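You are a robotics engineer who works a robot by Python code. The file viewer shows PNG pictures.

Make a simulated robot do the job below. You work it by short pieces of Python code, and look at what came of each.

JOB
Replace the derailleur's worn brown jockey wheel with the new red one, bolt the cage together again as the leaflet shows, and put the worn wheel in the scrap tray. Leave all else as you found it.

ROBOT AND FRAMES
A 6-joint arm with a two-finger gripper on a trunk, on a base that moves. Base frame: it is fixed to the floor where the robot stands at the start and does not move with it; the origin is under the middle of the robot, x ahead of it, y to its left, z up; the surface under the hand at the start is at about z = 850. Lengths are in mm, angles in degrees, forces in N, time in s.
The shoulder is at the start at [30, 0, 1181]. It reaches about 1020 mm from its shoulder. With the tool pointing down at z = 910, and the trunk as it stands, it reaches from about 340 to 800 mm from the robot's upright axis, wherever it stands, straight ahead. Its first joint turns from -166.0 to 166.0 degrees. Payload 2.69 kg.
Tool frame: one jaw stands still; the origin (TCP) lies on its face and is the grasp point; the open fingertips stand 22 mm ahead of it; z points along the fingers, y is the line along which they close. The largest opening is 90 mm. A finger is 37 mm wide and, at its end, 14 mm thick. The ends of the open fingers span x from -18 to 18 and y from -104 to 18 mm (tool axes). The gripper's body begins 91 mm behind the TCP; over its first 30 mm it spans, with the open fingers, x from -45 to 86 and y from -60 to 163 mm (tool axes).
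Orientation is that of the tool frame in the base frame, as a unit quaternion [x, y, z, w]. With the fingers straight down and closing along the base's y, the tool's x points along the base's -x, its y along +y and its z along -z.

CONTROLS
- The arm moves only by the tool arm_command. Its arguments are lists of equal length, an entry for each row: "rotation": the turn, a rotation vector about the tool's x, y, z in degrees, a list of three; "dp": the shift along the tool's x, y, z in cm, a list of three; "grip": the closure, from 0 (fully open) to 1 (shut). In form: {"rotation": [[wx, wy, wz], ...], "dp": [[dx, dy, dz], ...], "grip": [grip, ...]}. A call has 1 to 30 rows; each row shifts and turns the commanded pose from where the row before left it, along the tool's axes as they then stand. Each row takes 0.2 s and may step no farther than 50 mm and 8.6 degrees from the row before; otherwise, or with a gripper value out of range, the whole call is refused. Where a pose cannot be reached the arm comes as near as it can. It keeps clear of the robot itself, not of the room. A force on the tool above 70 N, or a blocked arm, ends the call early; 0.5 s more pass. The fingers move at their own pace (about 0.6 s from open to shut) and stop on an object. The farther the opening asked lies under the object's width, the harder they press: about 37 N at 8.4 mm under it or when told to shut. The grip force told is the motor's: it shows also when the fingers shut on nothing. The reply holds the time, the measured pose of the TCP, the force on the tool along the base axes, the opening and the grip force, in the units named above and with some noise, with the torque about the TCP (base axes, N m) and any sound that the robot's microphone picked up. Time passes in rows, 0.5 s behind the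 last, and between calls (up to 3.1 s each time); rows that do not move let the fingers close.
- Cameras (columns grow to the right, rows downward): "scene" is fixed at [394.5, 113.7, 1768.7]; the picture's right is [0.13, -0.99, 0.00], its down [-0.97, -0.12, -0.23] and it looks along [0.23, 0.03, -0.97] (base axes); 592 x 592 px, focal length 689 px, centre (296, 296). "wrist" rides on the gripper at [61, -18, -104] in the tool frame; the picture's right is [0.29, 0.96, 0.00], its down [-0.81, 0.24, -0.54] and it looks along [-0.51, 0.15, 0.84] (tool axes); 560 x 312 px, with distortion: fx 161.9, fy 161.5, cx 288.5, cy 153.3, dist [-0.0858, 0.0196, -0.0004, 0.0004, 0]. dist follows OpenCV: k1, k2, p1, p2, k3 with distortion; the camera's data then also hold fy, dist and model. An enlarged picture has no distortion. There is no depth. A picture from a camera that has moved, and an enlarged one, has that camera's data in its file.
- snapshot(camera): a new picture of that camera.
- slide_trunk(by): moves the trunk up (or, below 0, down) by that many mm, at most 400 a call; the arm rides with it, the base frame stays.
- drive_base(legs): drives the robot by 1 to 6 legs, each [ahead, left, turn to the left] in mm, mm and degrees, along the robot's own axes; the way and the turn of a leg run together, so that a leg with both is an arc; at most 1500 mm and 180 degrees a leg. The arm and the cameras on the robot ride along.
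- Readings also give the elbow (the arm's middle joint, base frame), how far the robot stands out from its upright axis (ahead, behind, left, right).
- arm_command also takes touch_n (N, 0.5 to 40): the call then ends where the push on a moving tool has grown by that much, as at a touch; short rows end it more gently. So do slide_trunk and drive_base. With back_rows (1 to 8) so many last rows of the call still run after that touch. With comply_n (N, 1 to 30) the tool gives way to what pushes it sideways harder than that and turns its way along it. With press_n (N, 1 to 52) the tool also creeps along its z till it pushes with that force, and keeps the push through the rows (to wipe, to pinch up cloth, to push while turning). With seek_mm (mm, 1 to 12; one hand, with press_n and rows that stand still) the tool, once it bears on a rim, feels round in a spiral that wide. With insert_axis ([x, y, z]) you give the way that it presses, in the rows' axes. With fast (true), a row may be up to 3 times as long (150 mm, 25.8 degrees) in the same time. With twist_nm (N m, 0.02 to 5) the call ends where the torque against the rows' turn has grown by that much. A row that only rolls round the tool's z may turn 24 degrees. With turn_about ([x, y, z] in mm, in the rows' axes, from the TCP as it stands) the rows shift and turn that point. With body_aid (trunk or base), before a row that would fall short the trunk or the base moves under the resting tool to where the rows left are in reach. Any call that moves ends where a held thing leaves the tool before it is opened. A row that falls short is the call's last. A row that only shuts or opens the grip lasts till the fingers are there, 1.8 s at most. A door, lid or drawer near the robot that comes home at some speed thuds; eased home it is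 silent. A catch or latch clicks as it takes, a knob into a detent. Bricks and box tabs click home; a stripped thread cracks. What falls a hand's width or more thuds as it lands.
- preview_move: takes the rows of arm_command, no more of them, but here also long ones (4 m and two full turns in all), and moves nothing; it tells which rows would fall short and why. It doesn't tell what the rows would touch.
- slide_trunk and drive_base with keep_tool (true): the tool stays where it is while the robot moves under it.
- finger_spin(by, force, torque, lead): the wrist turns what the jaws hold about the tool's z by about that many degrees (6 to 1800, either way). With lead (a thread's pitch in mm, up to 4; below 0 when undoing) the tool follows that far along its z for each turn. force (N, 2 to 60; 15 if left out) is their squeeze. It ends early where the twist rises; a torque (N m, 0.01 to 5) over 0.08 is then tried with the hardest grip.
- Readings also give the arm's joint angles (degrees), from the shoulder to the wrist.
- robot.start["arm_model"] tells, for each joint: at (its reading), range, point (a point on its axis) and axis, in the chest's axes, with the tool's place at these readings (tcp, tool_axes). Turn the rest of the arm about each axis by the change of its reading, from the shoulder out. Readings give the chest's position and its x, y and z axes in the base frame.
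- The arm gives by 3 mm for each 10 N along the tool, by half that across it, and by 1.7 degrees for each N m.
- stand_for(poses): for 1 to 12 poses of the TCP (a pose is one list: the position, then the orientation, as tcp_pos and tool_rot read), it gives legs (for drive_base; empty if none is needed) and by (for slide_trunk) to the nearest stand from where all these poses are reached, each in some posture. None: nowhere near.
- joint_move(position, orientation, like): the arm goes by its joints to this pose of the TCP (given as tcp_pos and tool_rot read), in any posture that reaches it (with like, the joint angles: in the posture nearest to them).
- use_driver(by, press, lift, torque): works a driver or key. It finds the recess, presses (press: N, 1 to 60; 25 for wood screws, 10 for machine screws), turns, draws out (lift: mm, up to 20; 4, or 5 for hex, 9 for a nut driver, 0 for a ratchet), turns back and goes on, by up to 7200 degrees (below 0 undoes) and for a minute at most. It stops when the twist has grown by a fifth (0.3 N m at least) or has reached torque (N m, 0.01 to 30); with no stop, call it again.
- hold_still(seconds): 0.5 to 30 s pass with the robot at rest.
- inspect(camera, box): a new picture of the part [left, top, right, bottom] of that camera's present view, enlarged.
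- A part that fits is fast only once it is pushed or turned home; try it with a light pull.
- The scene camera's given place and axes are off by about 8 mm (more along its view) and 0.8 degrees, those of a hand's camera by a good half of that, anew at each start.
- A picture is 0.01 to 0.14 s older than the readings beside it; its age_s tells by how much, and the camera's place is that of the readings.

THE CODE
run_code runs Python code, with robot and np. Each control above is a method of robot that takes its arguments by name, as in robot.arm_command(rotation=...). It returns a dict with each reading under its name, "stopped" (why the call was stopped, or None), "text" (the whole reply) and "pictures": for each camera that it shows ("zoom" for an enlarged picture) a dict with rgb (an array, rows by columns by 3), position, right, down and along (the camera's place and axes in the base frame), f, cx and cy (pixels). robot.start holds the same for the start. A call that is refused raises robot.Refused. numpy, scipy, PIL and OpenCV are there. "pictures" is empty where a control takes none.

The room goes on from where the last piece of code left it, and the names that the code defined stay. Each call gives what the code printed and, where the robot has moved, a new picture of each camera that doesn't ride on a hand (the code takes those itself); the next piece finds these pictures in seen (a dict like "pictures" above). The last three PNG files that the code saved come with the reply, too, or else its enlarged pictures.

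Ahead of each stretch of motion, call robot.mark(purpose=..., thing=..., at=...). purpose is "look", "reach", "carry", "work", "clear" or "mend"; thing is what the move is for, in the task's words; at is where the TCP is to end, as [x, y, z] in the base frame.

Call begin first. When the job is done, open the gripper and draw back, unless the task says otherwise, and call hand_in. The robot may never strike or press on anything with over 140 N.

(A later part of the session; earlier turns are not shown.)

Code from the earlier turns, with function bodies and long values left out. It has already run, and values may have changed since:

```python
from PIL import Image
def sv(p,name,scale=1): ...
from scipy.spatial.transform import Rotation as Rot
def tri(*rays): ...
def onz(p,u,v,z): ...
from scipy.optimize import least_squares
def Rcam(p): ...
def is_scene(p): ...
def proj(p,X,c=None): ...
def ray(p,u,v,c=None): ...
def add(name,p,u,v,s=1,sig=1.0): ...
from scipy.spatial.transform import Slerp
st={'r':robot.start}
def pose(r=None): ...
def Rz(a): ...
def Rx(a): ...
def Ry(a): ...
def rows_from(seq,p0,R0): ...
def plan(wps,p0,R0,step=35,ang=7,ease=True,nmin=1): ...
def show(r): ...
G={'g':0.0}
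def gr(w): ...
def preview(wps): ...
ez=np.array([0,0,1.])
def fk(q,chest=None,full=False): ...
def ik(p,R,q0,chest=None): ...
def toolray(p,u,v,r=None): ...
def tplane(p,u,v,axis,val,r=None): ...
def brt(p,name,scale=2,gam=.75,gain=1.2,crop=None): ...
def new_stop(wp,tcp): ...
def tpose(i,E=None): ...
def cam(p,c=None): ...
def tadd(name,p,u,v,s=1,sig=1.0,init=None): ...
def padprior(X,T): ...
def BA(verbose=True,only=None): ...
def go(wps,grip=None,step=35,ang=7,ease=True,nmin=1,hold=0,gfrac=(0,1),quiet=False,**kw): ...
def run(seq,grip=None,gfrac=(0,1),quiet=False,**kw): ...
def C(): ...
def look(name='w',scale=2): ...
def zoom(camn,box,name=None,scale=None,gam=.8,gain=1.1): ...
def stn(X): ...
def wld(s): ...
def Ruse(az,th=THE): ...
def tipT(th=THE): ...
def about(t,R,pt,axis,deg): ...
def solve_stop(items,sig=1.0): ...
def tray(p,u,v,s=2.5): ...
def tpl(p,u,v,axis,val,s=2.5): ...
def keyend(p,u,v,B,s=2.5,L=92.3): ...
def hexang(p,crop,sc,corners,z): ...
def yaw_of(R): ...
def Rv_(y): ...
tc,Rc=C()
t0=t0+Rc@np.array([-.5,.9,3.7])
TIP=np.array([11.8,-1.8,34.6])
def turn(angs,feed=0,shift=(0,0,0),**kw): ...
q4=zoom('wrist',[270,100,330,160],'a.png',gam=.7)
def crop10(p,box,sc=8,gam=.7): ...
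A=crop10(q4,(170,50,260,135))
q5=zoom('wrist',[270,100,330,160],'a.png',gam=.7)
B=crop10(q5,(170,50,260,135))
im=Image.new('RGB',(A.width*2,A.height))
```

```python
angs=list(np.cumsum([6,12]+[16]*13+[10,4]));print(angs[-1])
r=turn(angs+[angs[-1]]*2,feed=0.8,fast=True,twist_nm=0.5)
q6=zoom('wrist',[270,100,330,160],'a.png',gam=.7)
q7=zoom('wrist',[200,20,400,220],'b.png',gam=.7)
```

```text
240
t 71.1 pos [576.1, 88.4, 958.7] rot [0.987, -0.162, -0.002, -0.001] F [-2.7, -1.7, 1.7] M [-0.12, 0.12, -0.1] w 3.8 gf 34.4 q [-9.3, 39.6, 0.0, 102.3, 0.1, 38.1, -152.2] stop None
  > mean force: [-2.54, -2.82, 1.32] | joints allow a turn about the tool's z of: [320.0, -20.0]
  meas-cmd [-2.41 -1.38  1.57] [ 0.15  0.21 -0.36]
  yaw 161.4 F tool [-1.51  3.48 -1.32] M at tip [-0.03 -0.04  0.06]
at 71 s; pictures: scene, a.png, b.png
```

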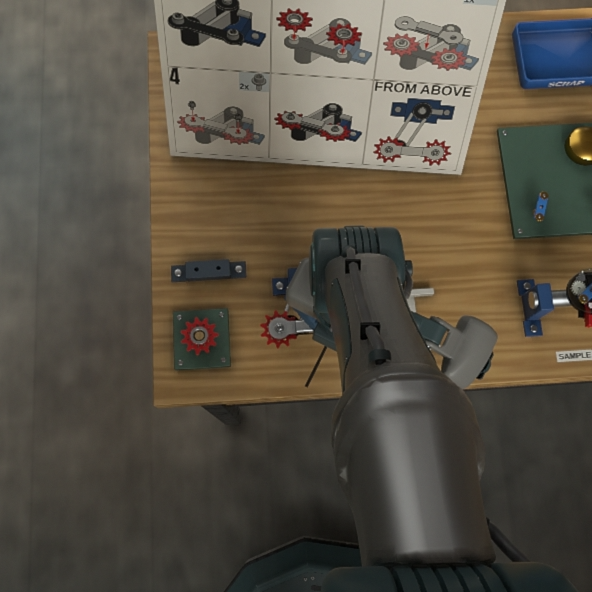

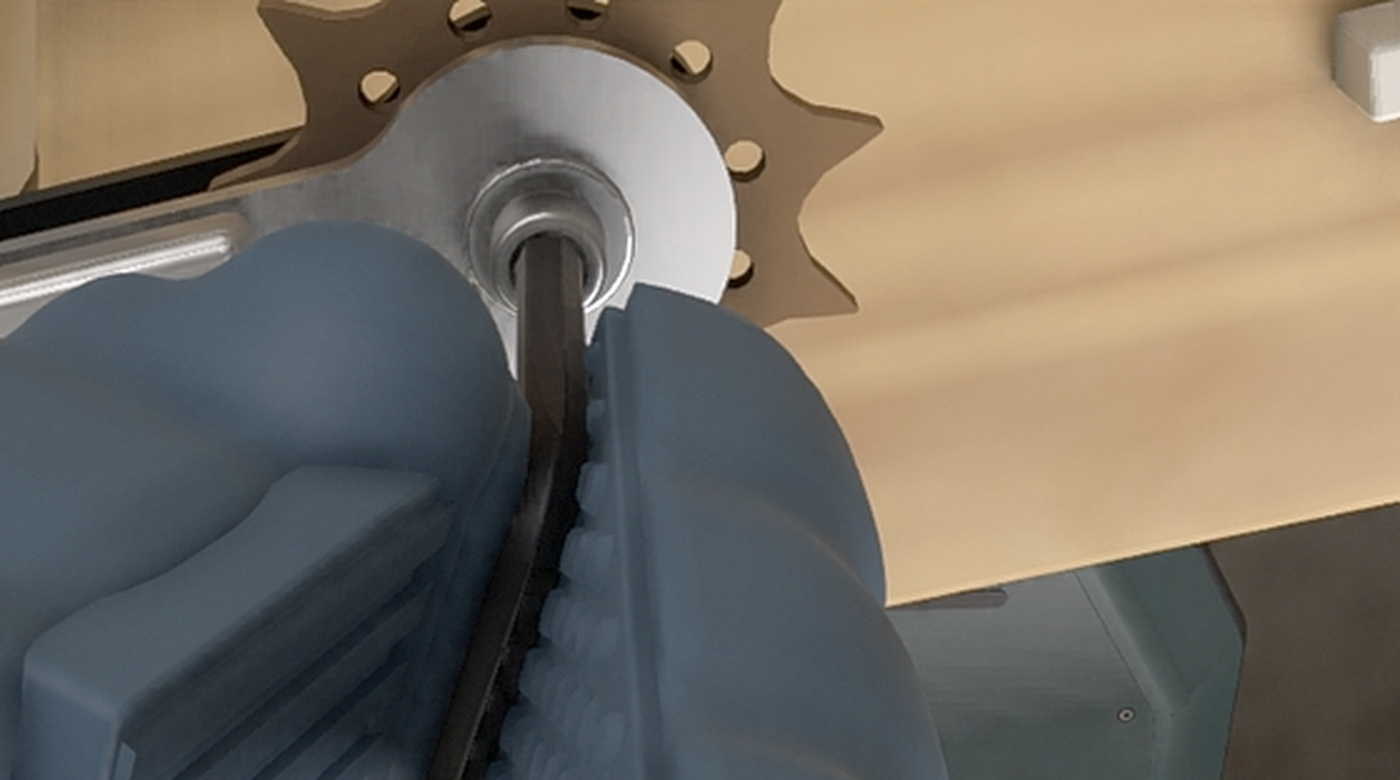

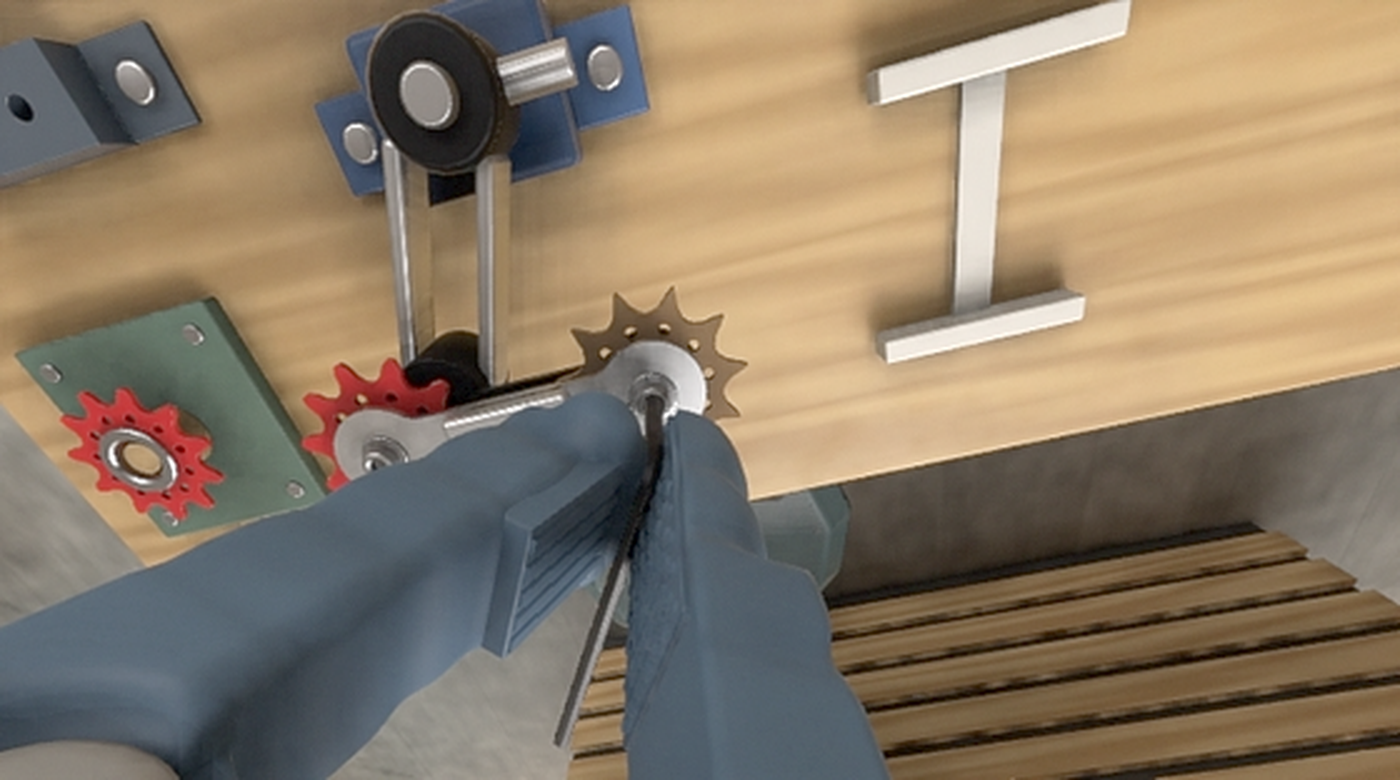

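```python
tc,Rc=C();pivA=tc+Rc@TIP
dlt=np.array([-.22,-1.05,0]);SOCK=pivA+Rv_(-78.3)@dlt
TIP=TIP+dlt
print('socket in command frame',SOCK,'yaw',yaw_of(Rc))
def at(yaw,dz=0,d=(0,0,0),sock=None):
    R=Rv_(yaw);s=SOCK if sock is None else sock
    return (s+ez*dz+R@np.array(d,float)-R@TIP,R)
Y1=161.7;Y0=Y1-11-300
def back_seq(y1,y0,up=5.5):
    sg=np.sign(y1-y0)
    seq=[at(y1-sg*5,.3),at(y1-sg*9,2.8),at(y1-sg*11,up)]
    n=int(np.ceil((abs(y1-y0)-11)/24))+1
    w=np.ones(n);w[0]=.6;w[-1]=.4
    for f in np.cumsum(w)/w.sum():seq.append(at(y1-sg*11+(y0-(y1-sg*11))*f,up))
    return seq
r=run(back_seq(Y1,Y0),fast=True)
q8=zoom('wrist',[270,100,330,160],'a.png',gam=.7);brt(q8,'b.png',10,.7,1.1,crop=(170,45,260,135))
```

```text
socket in command frame [589.3   87.36 922.53] yaw 161.7206095140345
t 74.9 pos [578.6, 78.7, 964.1] rot [0.964, 0.265, -0.001, -0.001] F [0.4, -1.2, 0.2] M [-0.01, 0.03, 0.0] w 3.8 gf 34.5 q [-8.1, 39.0, 0.0, 102.2, 0.1, 38.7, 157.3] stop None
  > joints allow a turn about the tool's z of: [10.0, -330.0]
  meas-cmd [-2.19 -0.29  1.47] [0.08 0.14 0.04]
at 75 s; pictures: scene, a.png, b.png
```

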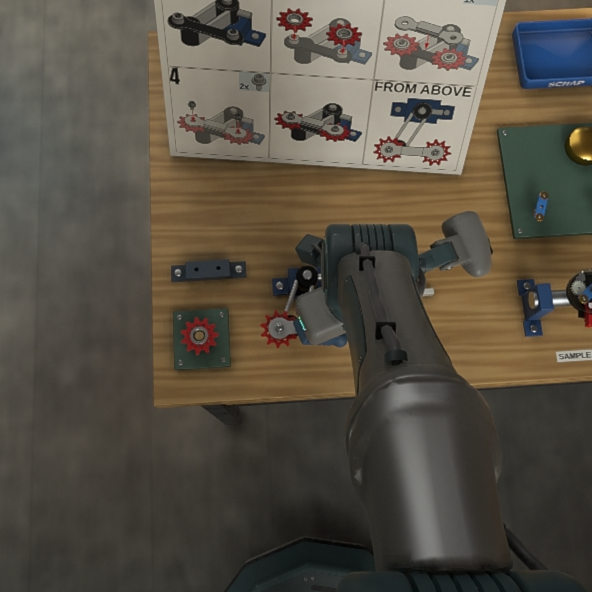

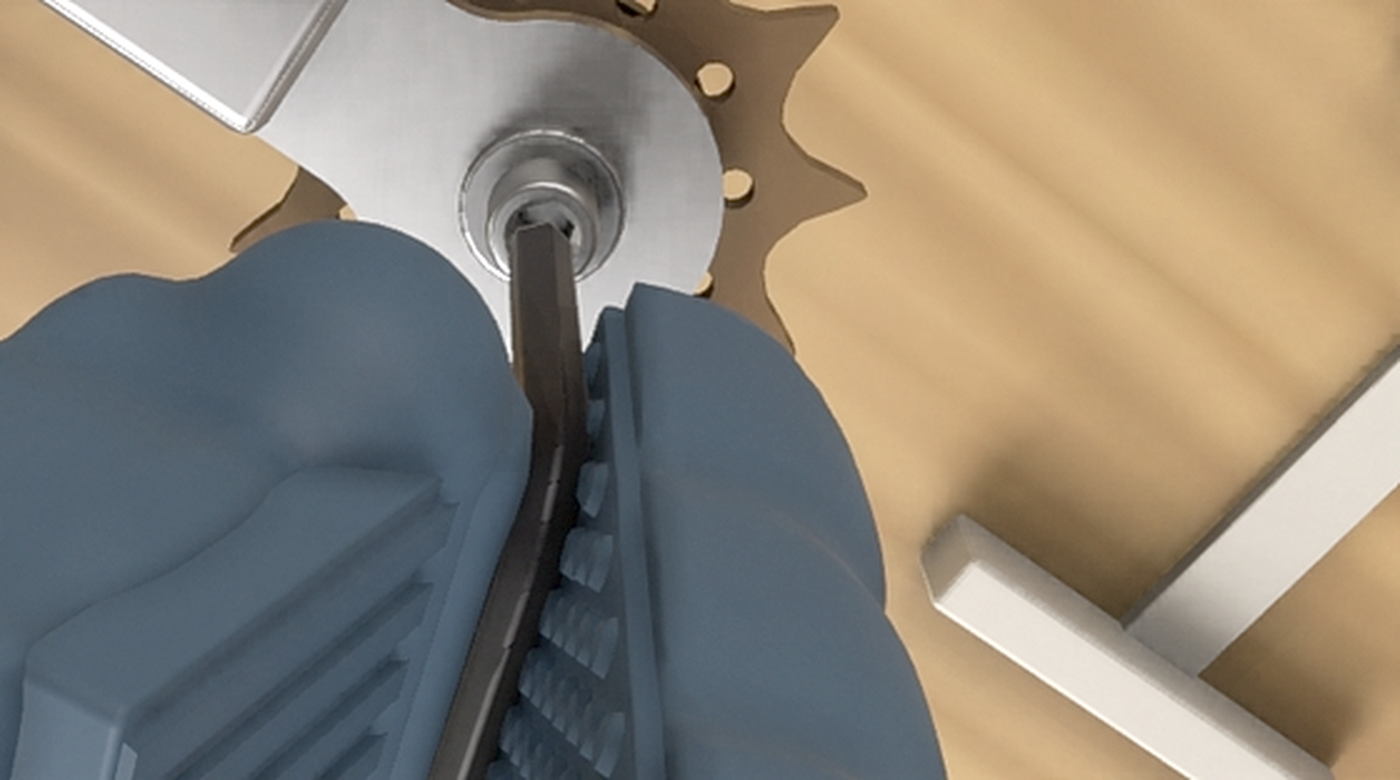

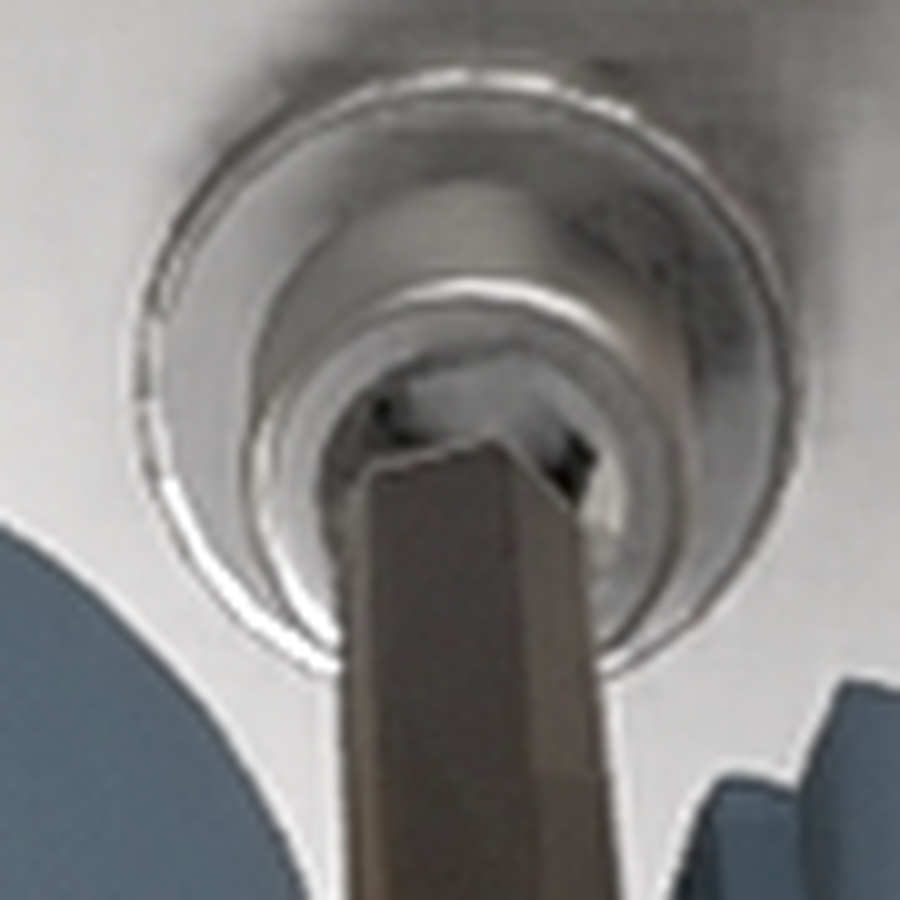

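```python
def insert(y0,up=5.5,d=(0,0,0),tn=6,extra=0):
    seq=[at(y0,z,d) for z in np.r_[np.linspace(up,0,5)[1:]]]
    if extra:seq.append(at(y0,-extra,d))
    r=run(seq,touch_n=tn,quiet=True)
    if r['stopped']:print('insert stopped:',r['stopped'][:20],'z',r['tcp_pos'][2]-(SOCK[2]+TIP[2]))
    F=C()[1].T@r['wrist_force'];print('in: F tool',F,'z-cmd',round(r['tcp_pos'][2]-(SOCK[2]+TIP[2]),1));return r,F
def stroke_seq(y0,y1,rise,step=22):
    n=int(np.ceil(abs(y1-y0)/step))+2
    w=np.ones(n);w[0]=.35;w[1]=.7;w[-1]=.3;w[-2]=.7
    return [at(y0+(y1-y0)*f,rise*f) for f in np.cumsum(w)/w.sum()]
def report(r):
    t,R=pose(r);F=np.array(r.get('mean force',r['wrist_force']));M=np.array(r['moment'])-np.cross(R@TIP/1000,F)
    print('  t',r['time_s'],'yaw',round(yaw_of(R),1),'F tool',R.T@F,'M at tip',R.T@M,'w',r['gripper_width'],r['stopped'])
r,F=insert(Y0)
q9=zoom('wrist',[270,100,330,160],'a.png',gam=.7)
if not r['stopped'] and F[2]>-4:
    r=run(stroke_seq(Y0,Y1,.67),fast=True,twist_nm=.5,quiet=True);report(r);SOCK=SOCK+ez*.67
    q10=zoom('wrist',[270,100,330,160],'b.png',gam=.7)
```

```text
in: F tool [-0.46 -0.39 -1.5 ] z-cmd 0.6
  t 80.0 yaw 161.6 F tool [ 0.03 -0.54 -3.4 ] M at tip [-0.06 -0.03  0.03] w 3.8 None
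at 80 s; pictures: scene, a.png, b.png
```

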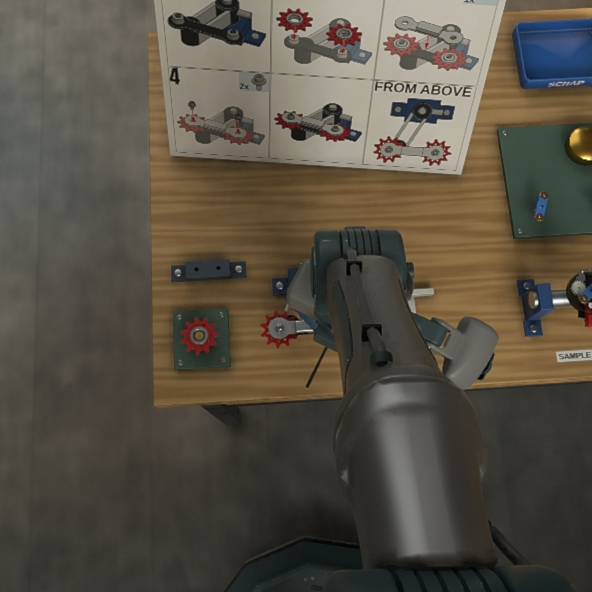

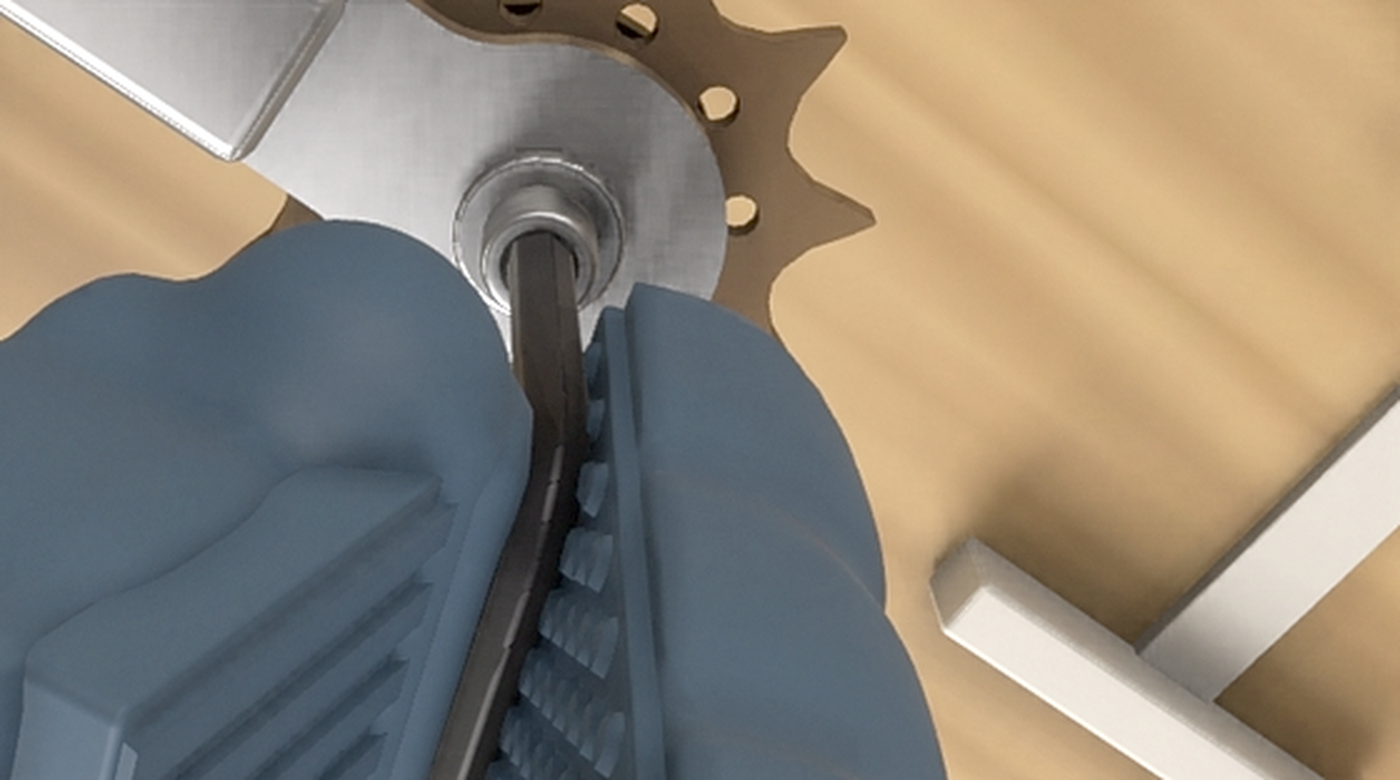

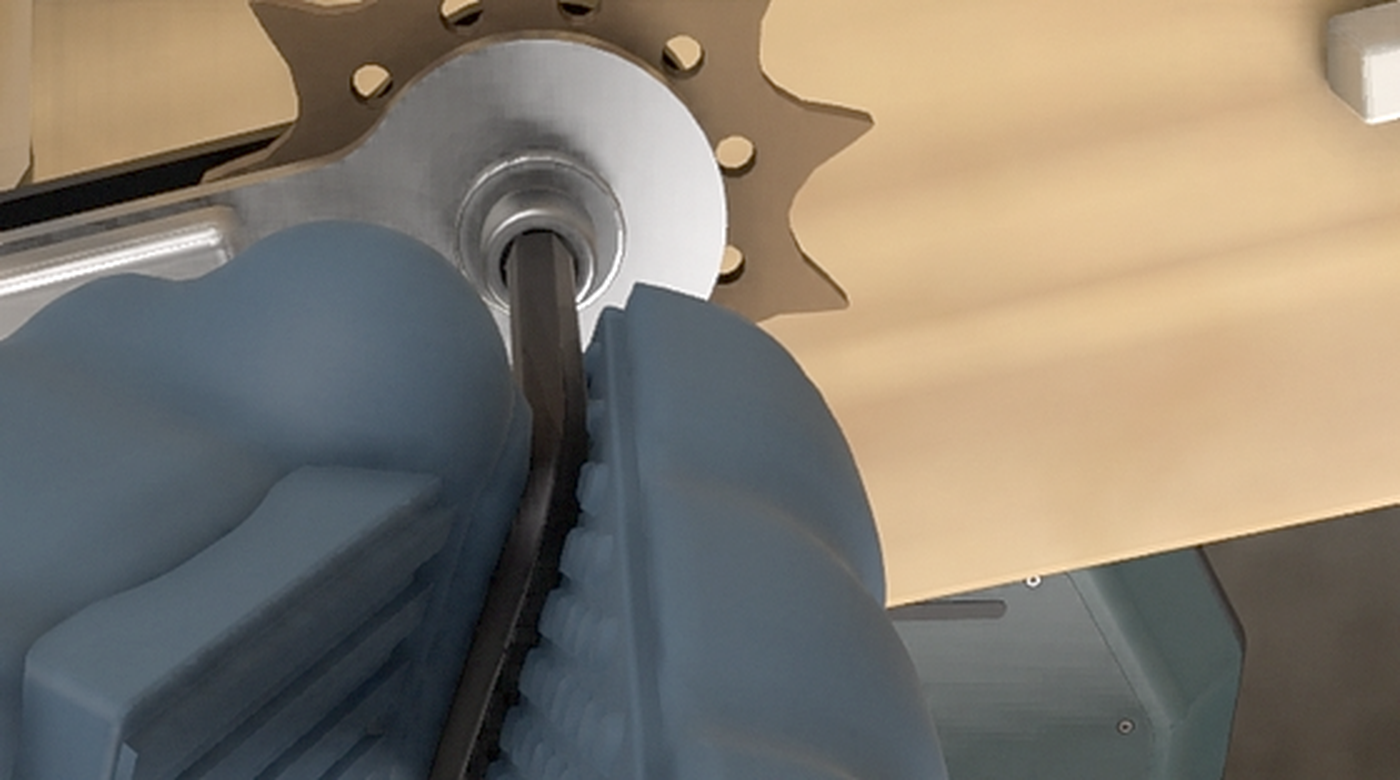

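```python
import cv2
def gray(p):return cv2.cvtColor(np.asarray(p['rgb']).astype(np.uint8),cv2.COLOR_RGB2GRAY).astype(np.float32)
def match(a,b,box,m=14):
    T=a[box[1]:box[3],box[0]:box[2]];x0=max(box[0]-m,0);y0=max(box[1]-m,0)
    Sg=b[y0:box[3]+m,x0:box[2]+m];k=5
    T=cv2.resize(T,None,fx=k,fy=k,interpolation=cv2.INTER_CUBIC);Sg=cv2.resize(Sg,None,fx=k,fy=k,interpolation=cv2.INTER_CUBIC)
    res=cv2.matchTemplate(Sg,T,cv2.TM_CCOEFF_NORMED);_,mx,_,loc=cv2.minMaxLoc(res)
    return np.array([x0+loc[0]/k-box[0],y0+loc[1]/k-box[1]]),round(mx,2)
a,b=gray(q6),gray(q10)
for n,box in [('hole L',(138,22,165,48)),('hole R',(265,12,290,36)),('hole R2',(290,50,312,75)),('flange top',(190,58,252,92)),('plate top',(190,12,250,30)),('tooth',(320,35,360,70))]:print(n,match(a,b,box))
A=crop10(q6,(135,5,315,140),4);B=crop10(q10,(131,3,311,138),4)
im=Image.new('RGB',(A.width*2,A.height));im.paste(A,(0,0));im.paste(B,(A.width,0));im.save('b.png')
```

```text
hole L (array([-3. , -2.2]), 0.99)
hole R (array([-3.6, -1.8]), 0.99)
hole R2 (array([-3.6, -1.8]), 0.99)
flange top (array([-3.6, -1.4]), 0.97)
plate top (array([-4. , -2.4]), 0.99)
tooth (array([-3.8, -1.6]), 1.0)
at 80 s; pictures: b.png
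```

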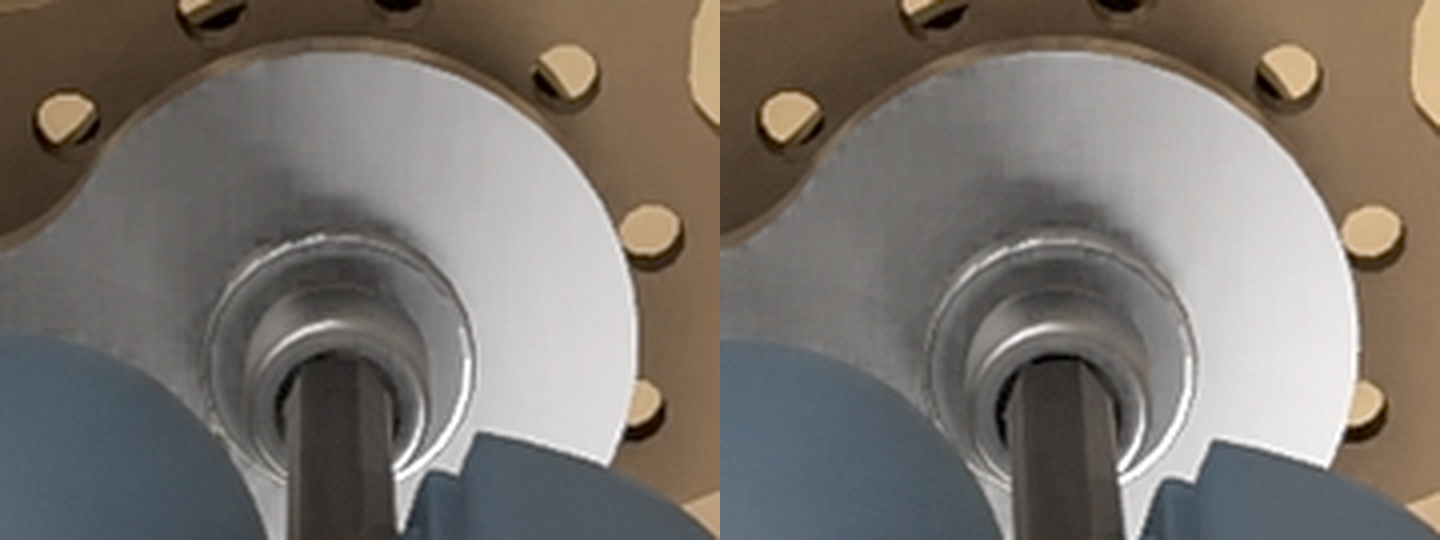

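```python
def tproj(p,X):
    t,R=tpose(p['stop']);return proj(p,t+R@np.array(X,float))
class Rise:
    def __init__(s,p,flange,others,zf=36.3):
        s.p=p;s.g=gray(p);s.fl=flange;s.ot=others;s.zf=zf
    def __call__(s,q):
        b=gray(q);ctr=lambda B:((B[0]+B[2])/2,(B[1]+B[3])/2)
        items=[(B,z,1) for B,z in s.ot]+[(s.fl,s.zf,0)];D=[]
        for B,z,k in items:
            d,sc=match(s.g,b,B,20);X=tpl(s.p,*ctr(B),2,z,1)
            if sc>.8:D.append((X,np.array(ctr(B))+d,k))
        f=lambda x:np.concatenate([tproj(s.p,X+[x[0],x[1],x[2]*k])-uv for X,uv,k in D])
        o=least_squares(f,np.zeros(3));print('  rise',round(o.x[2],2),'shift',o.x[:2],'n',len(D),'rms',round(np.sqrt(np.mean(o.fun**2)),2));return o.x[2]
riseR=Rise(q6,(190,60,252,92),[((138,22,165,48),42.5),((265,12,290,36),42.5),((290,50,312,75),42.5),((320,35,360,70),42.5)])
riseR(q10)
hist=[]
def cycle(meter,rise=.67,name='a.png'):
    global SOCK
    r=run(back_seq(Y1,Y0),fast=True,quiet=True)
    r,F=insert(Y0)
    if r['stopped'] or F[2]<-5:
        zoom('wrist',[270,100,330,160],name,gam=.7);return False
    r=run(stroke_seq(Y0,Y1,rise),fast=True,twist_nm=.5,quiet=True);report(r);SOCK=SOCK+ez*rise
    q=zoom('wrist',[270,100,330,160],name,gam=.7);hist.append(q)
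    meter(q);return not r['stopped']
SOCK=SOCK+ez*.3
for i in range(3):
    if not cycle(riseR,name='abc'[i]+'.png'):break
```

```text
rise 0.39 shift [ 0.03 -0.66] n 5 rms 0.22
insert stopped: stopped in row 4: th z 2.196468177111342
in: F tool [ 0.34  0.2  -2.  ] z-cmd 2.2
at 85 s; pictures: scene, a.png
```

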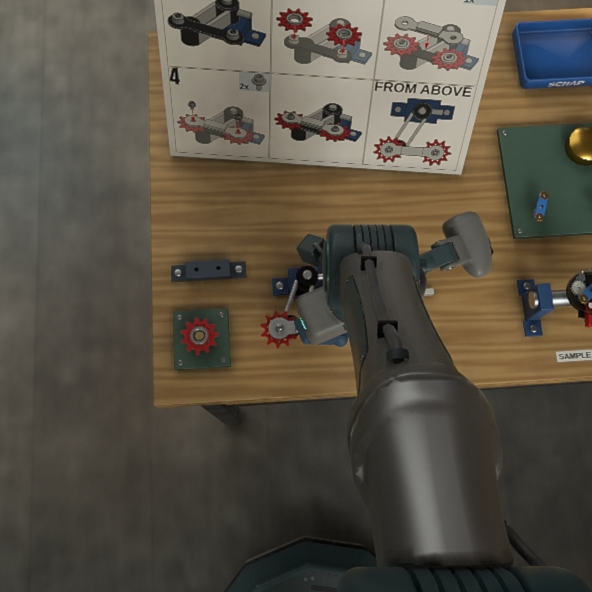

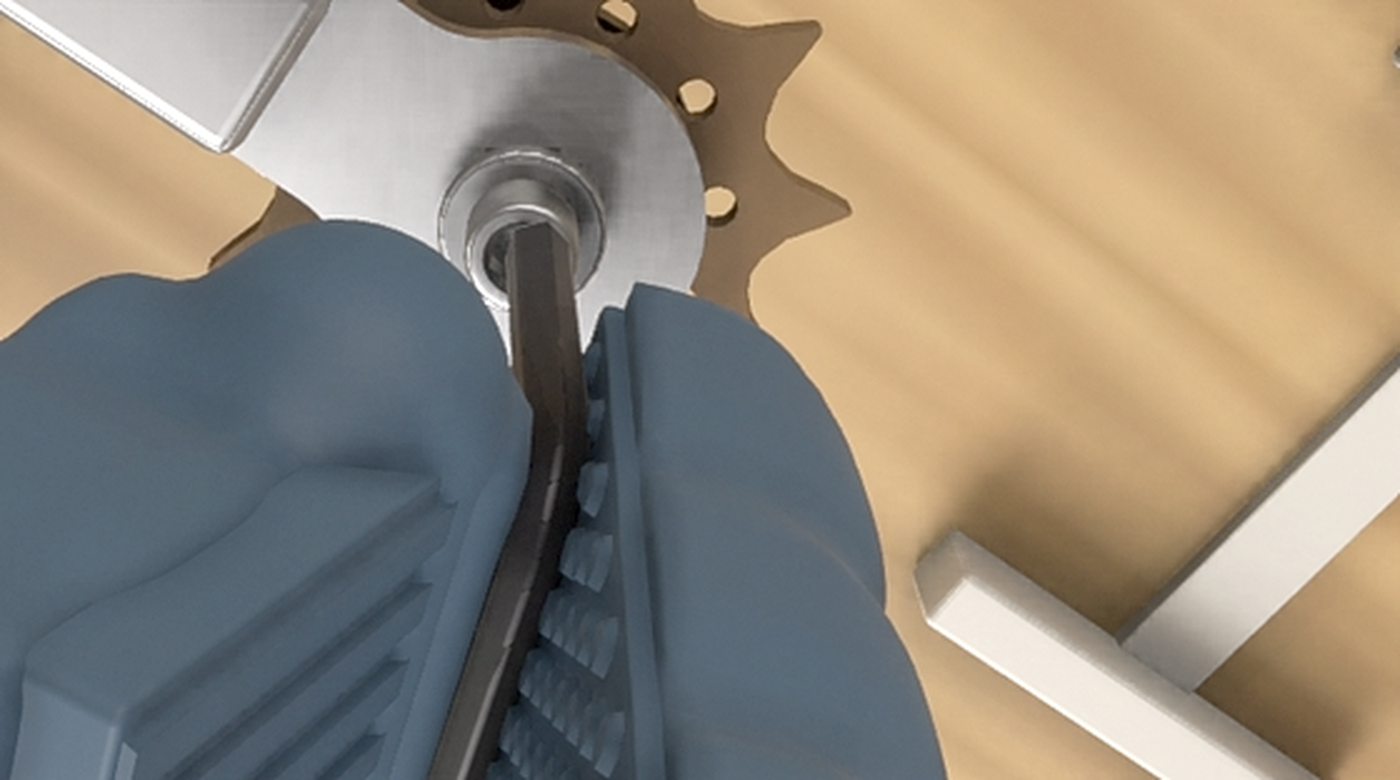

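```python
BOX=[270,100,330,160]
REF={'g':gray(q9),'box':(186,58,250,92),'c':np.array([540,238])/2.5,'p':q9}
def sock_off(q,dz):
    d,sc=match(REF['g'],gray(q),REF['box'],24)
    X0=tpl(REF['p'],*REF['c'],2,36.3,1);X=tpl(q,*(REF['c']+d),2,36.3+dz,1)
    return np.array([X[0]-X0[0],X[1]-X0[1],0]),sc
print(sock_off(q8,5.3))
def seat(y0,dz,on_top=False,name='a.png',tn=6,tries=3):
    """from dz over the socket's floor: look, correct, lower; slide over if the tip lands on the head"""
    d=np.zeros(3)
    for k in range(tries):
        q=zoom('wrist',BOX);e,sc=sock_off(q,dz);print('  off',e[:2],sc,end=';')
        if sc<.6 or np.linalg.norm(e)>2.5:brt(q,name,2.5);return False
        d=d+e
        if on_top:
            st['cmd']=at(y0,dz-.3,d-e)
            seq=[at(y0,dz-.5,d-.4*e),at(y0,dz-1,d+.15*e),at(y0,dz-1.8,d),at(y0,.6,d),at(y0,0,d)]
        else:seq=[at(y0,z,d) for z in (dz-1,dz-2.1,dz*.4,dz*.2,0)]
        r=run(seq,touch_n=tn,quiet=True);F=C()[1].T@r['wrist_force']
        if not r['stopped'] and F[2]>-4.5:print('  in',F);return True
        print('  on top',r['stopped'] and r['stopped'][:18],F)
        if not r['stopped']:dz=2.8;st['cmd']=at(y0,0,d);run([at(y0,dz-.3,d)],quiet=True)
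        on_top=True;dz=2.8
    zoom('wrist',BOX,name,gam=.7);return False
ok=seat(Y0,2.8,True)
q=zoom('wrist',BOX,'b.png',gam=.7);print(ok,sock_off(q,0))
```

```text
(array([0.22, 0.24, 0.  ]), 0.89)
  off [-0.9  -1.05] 0.93;  in [ 0.79  0.82 -3.4 ]
True (array([ 1.1 , -0.18,  0.  ]), 0.94)
at 86 s; pictures: scene, b.png
```

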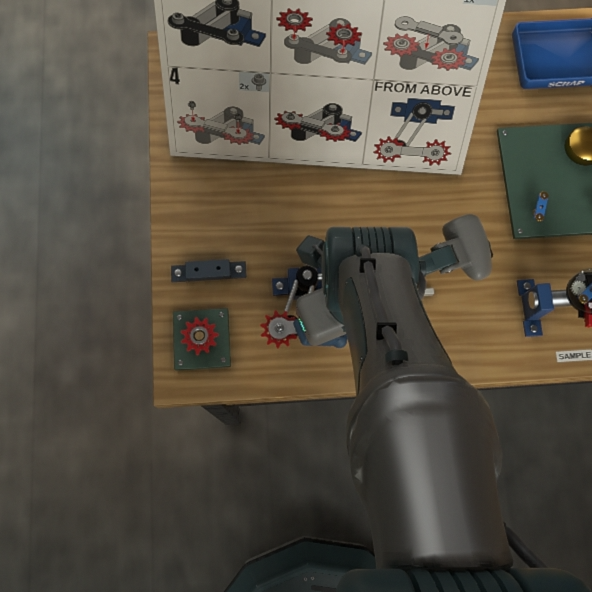

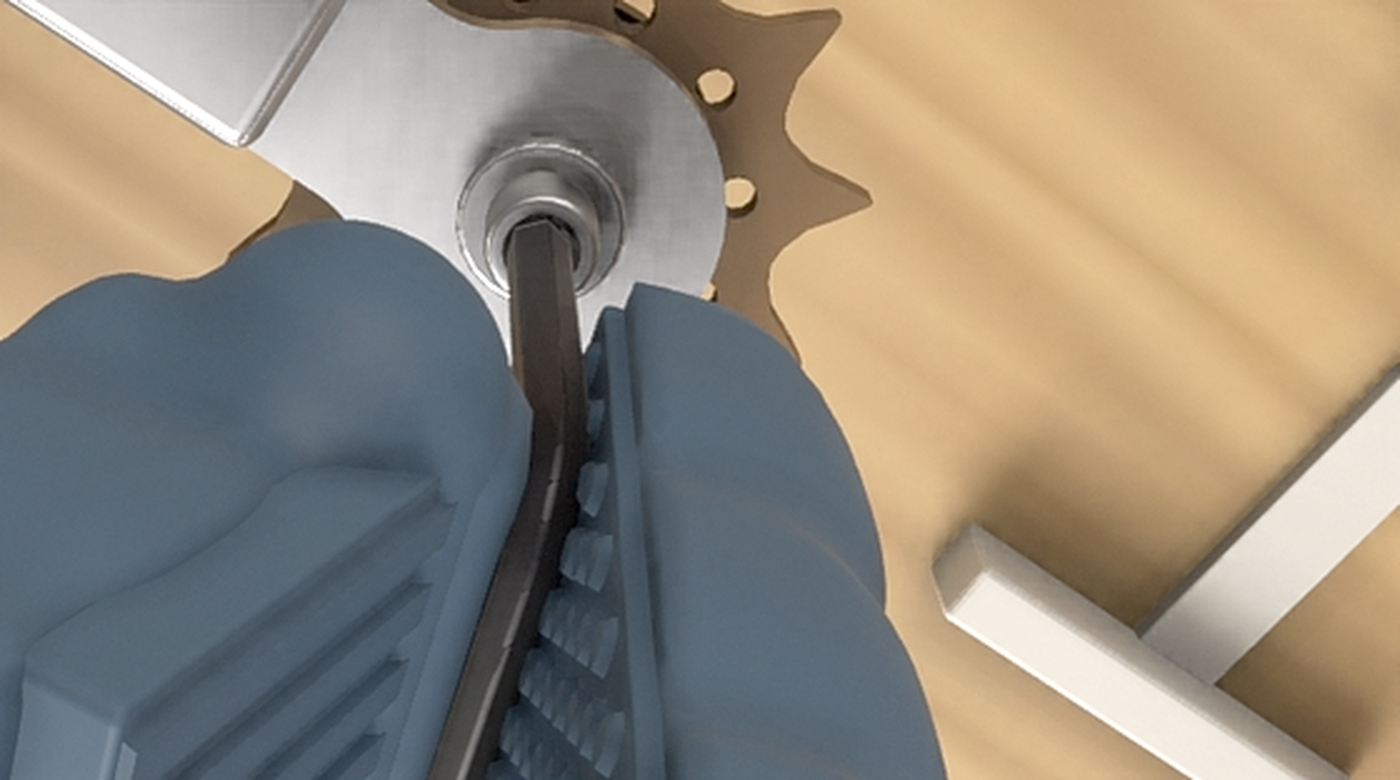

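```python
BIAS=np.array([-1.6,-.5,1.0])
def run(seq,grip=None,gfrac=(0,1),quiet=False,**kw):
    p0,R0=st['cmd'];rot,dp=rows_from(seq,p0,R0);n=len(rot)
    g1=G['g'] if grip is None else grip
    f=np.clip((np.arange(1,n+1)/n-gfrac[0])/max(gfrac[1]-gfrac[0],1e-6),0,1)
    gs=(G['g']+(g1-G['g'])*f).tolist()
    for i in range(0,n,30):
        r=robot.arm_command(rotation=rot[i:i+30],dp=dp[i:i+30],grip=gs[i:i+30],**kw);st['r']=r
        if r['stopped']:break
    G['g']=g1;t,R=pose(r)
    if r['stopped']:
        full=[(p0,R0)]+list(seq);best=None
        for a,b in zip(full[:-1],full[1:]):
            sl=Slerp([0,1],Rot.from_matrix(np.array([a[1],b[1]])))
            for u in np.linspace(0,1,21):
                p=a[0]+(b[0]-a[0])*u;Q=sl(u).as_matrix()
                e=np.sum((p-(t-BIAS))**2*[.3,.3,1])+(np.degrees(Rot.from_matrix(Q@R.T).magnitude())*1.5)**2
                if best is None or e<best[0]:best=(e,p,Q)
        st['cmd']=(best[1],best[2])
    else:st['cmd']=seq[-1]
    if not quiet:show(r);print('  meas-cmd',t-st['cmd'][0],np.degrees(Rot.from_matrix(R@st['cmd'][1].T).as_rotvec()))
    return r
tc,Rc=C();dcur=Rc.T@(tc+Rc@TIP-SOCK);print(dcur);dcur[2]=0
seq=[at(Y0+a,z,dcur) for a,z in ((3,-.4),(6,-.8),(0,-1.2),(-5,-1.6),(0,-2),(0,-2))]
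r=run(seq,touch_n=6);report(r)
q=zoom('wrist',BOX,'b.png',gam=.7);print(sock_off(q,0))
```

```text
[-0.9  -1.05  0.  ]
t 87.9 pos [577.7, 78.6, 958.6] rot [0.965, 0.261, 0.004, 0.0] F [4.6, -0.1, 1.7] M [0.02, -0.2, -0.04] w 3.8 gf 35.2 q [-8.2, 39.2, 0.0, 103.0, 0.2, 37.1, 157.8] stop None
  > joints allow a turn about the tool's z of: [10.0, -330.0]
  meas-cmd [-1.79 -0.84  2.5 ] [ 0.12 -0.44 -0.43]
  t 87.9 yaw -149.7 F tool [ 3.94  2.41 -1.66] M at tip [-0.01  0.03  0.  ] w 3.8 None
(array([0.21, 0.2 , 0.  ]), 0.96)
at 88 s; pictures: scene, b.png
```

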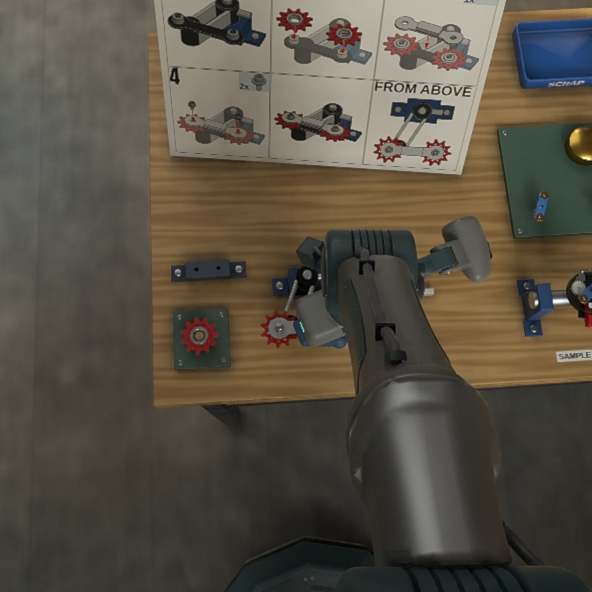

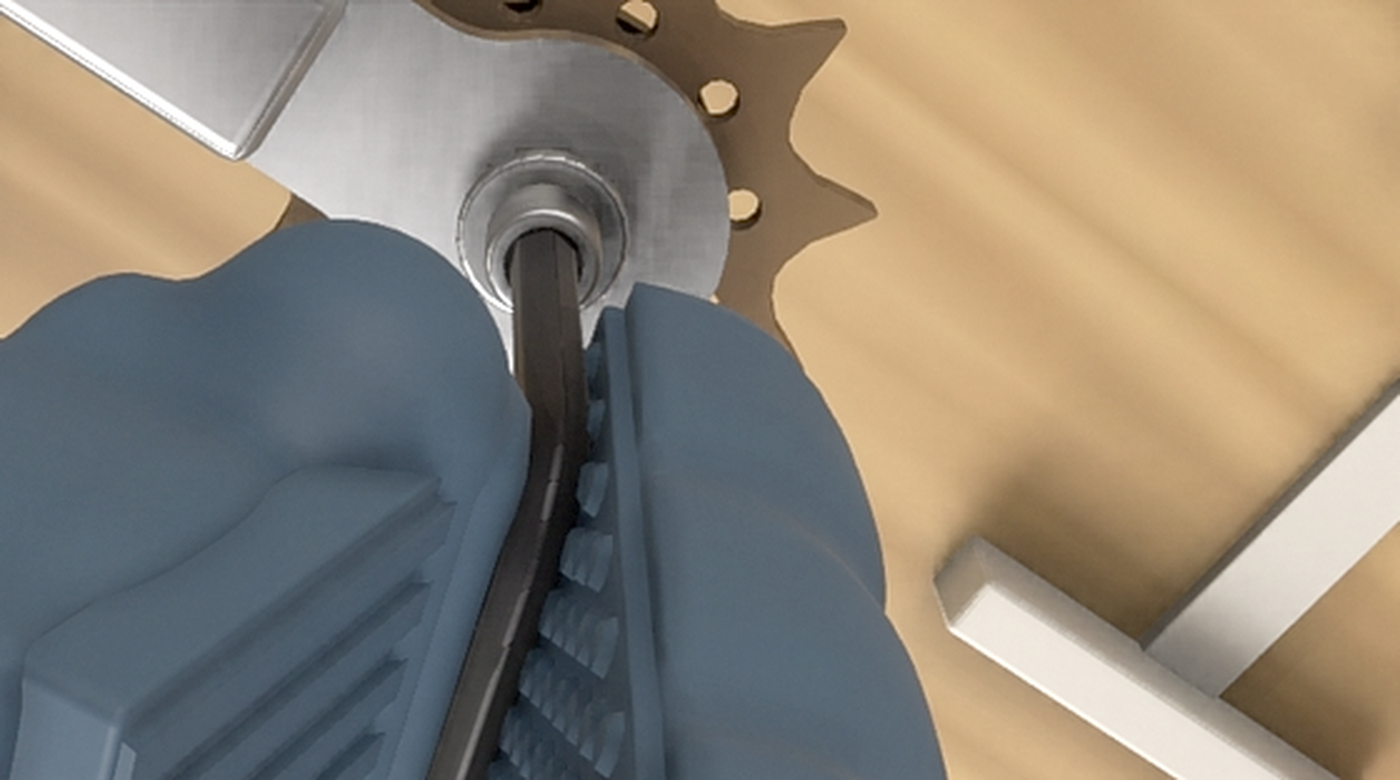

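```python
SOCK=SOCK-ez*1.7;BIAS=np.array([-1.6,-.5,2.2])
def back_seq(y1,y0,up=5.5,end=4.6):
    sg=np.sign(y1-y0)
    seq=[at(y1-sg*5,.3),at(y1-sg*9,2.8),at(y1-sg*11,up)]
    n=int(np.ceil((abs(y1-y0)-11)/24))+1
    w=np.ones(n);w[0]=.6;w[-1]=.4
    fs=np.cumsum(w)/w.sum()
    for i,f in enumerate(fs):seq.append(at(y1-sg*11+(y0-(y1-sg*11))*f,up if i<n-1 else end))
    return seq
def seat(y0,dz,name='a.png',tn=7,tries=3,low=-1.0):
    d=np.zeros(3);top=False
    for k in range(tries+1):
        q=zoom('wrist',BOX)
        if k>0:
            e0,sc=sock_off(q,0);F=C()[1].T@st['r']['wrist_force']
            if sc>.6 and abs(e0[0])<.5 and abs(e0[1])<.6 and (F[2]>-6):print('  seated',e0[:2],F);return True
            if k==tries:break
            top=True;dz=2.8
        e,sc=sock_off(q,dz);print('  off',e[:2],sc,end=';')
        if sc<.6 or np.linalg.norm(e)>2.5:break
        if not top:
            d=e*.8;seq=[at(y0+a,z,d) for a,z in ((0,dz-.9),(2,2.6),(-2,1.4),(0,.2),(0,low))]
        else:
            tc,Rc=C();z0=(tc+Rc@TIP-SOCK)[2];d=d+e*.8
            seq=[at(y0+a,min(z0,z),d) for a,z in ((3,1.6),(6,1.1),(0,.6),(-6,0),(0,low),(0,low))]
        r=run(seq,touch_n=tn,quiet=True)
    brt(q,name,2.5);print('NOT SEATED');return False
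def stroke(meter,rise=.67,name='a.png',y0=None,y1=None,tw=.5):
    global SOCK
    r=run(stroke_seq(Y0 if y0 is None else y0,Y1 if y1 is None else y1,rise),fast=True,twist_nm=tw,quiet=True);report(r);SOCK=SOCK+ez*rise
    q=zoom('wrist',BOX,name,gam=.7);hist.append(q);meter(q);return not r['stopped']
def cycle(meter,rise=.67,name='a.png'):
    run(back_seq(Y1,Y0),fast=True,quiet=True)
    return seat(Y0,4.6,name) and stroke(meter,rise,name)
ok=stroke(riseR,name='a.png')
for i in range(2):
    if ok:ok=cycle(riseR,name='bc'[i]+'.png')
```

```text
t 91.7 yaw 161.6 F tool [-1.49 -0.37 -2.99] M at tip [ 0.02  0.   -0.02] w 3.8 None
  rise 1.13 shift [ 0.12 -0.68] n 5 rms 0.24
  off [-0.36  0.18] 0.93;  seated [ 0.24 -0.48] [ 1.65 -2.39 -1.1 ]
  t 100.9 yaw 161.4 F tool [-1.14 -0.57 -0.3 ] M at tip [0.04 0.   0.03] w 3.8 None
  rise 1.9 shift [ 0.18 -1.23] n 5 rms 0.09
  off [0.44 0.1 ] 0.89;  seated [ 0.19 -0.39] [-1.71  0.73 -1.9 ]
  t 110.0 yaw 161.1 F tool [ 0.12 -1.2  -0.8 ] M at tip [-0.08 -0.01  0.03] w 3.8 None
  rise 3.04 shift [ 0.09 -1.17] n 5 rms 0.42
at 110 s; pictures: scene, a.png, b.png, c.png
```

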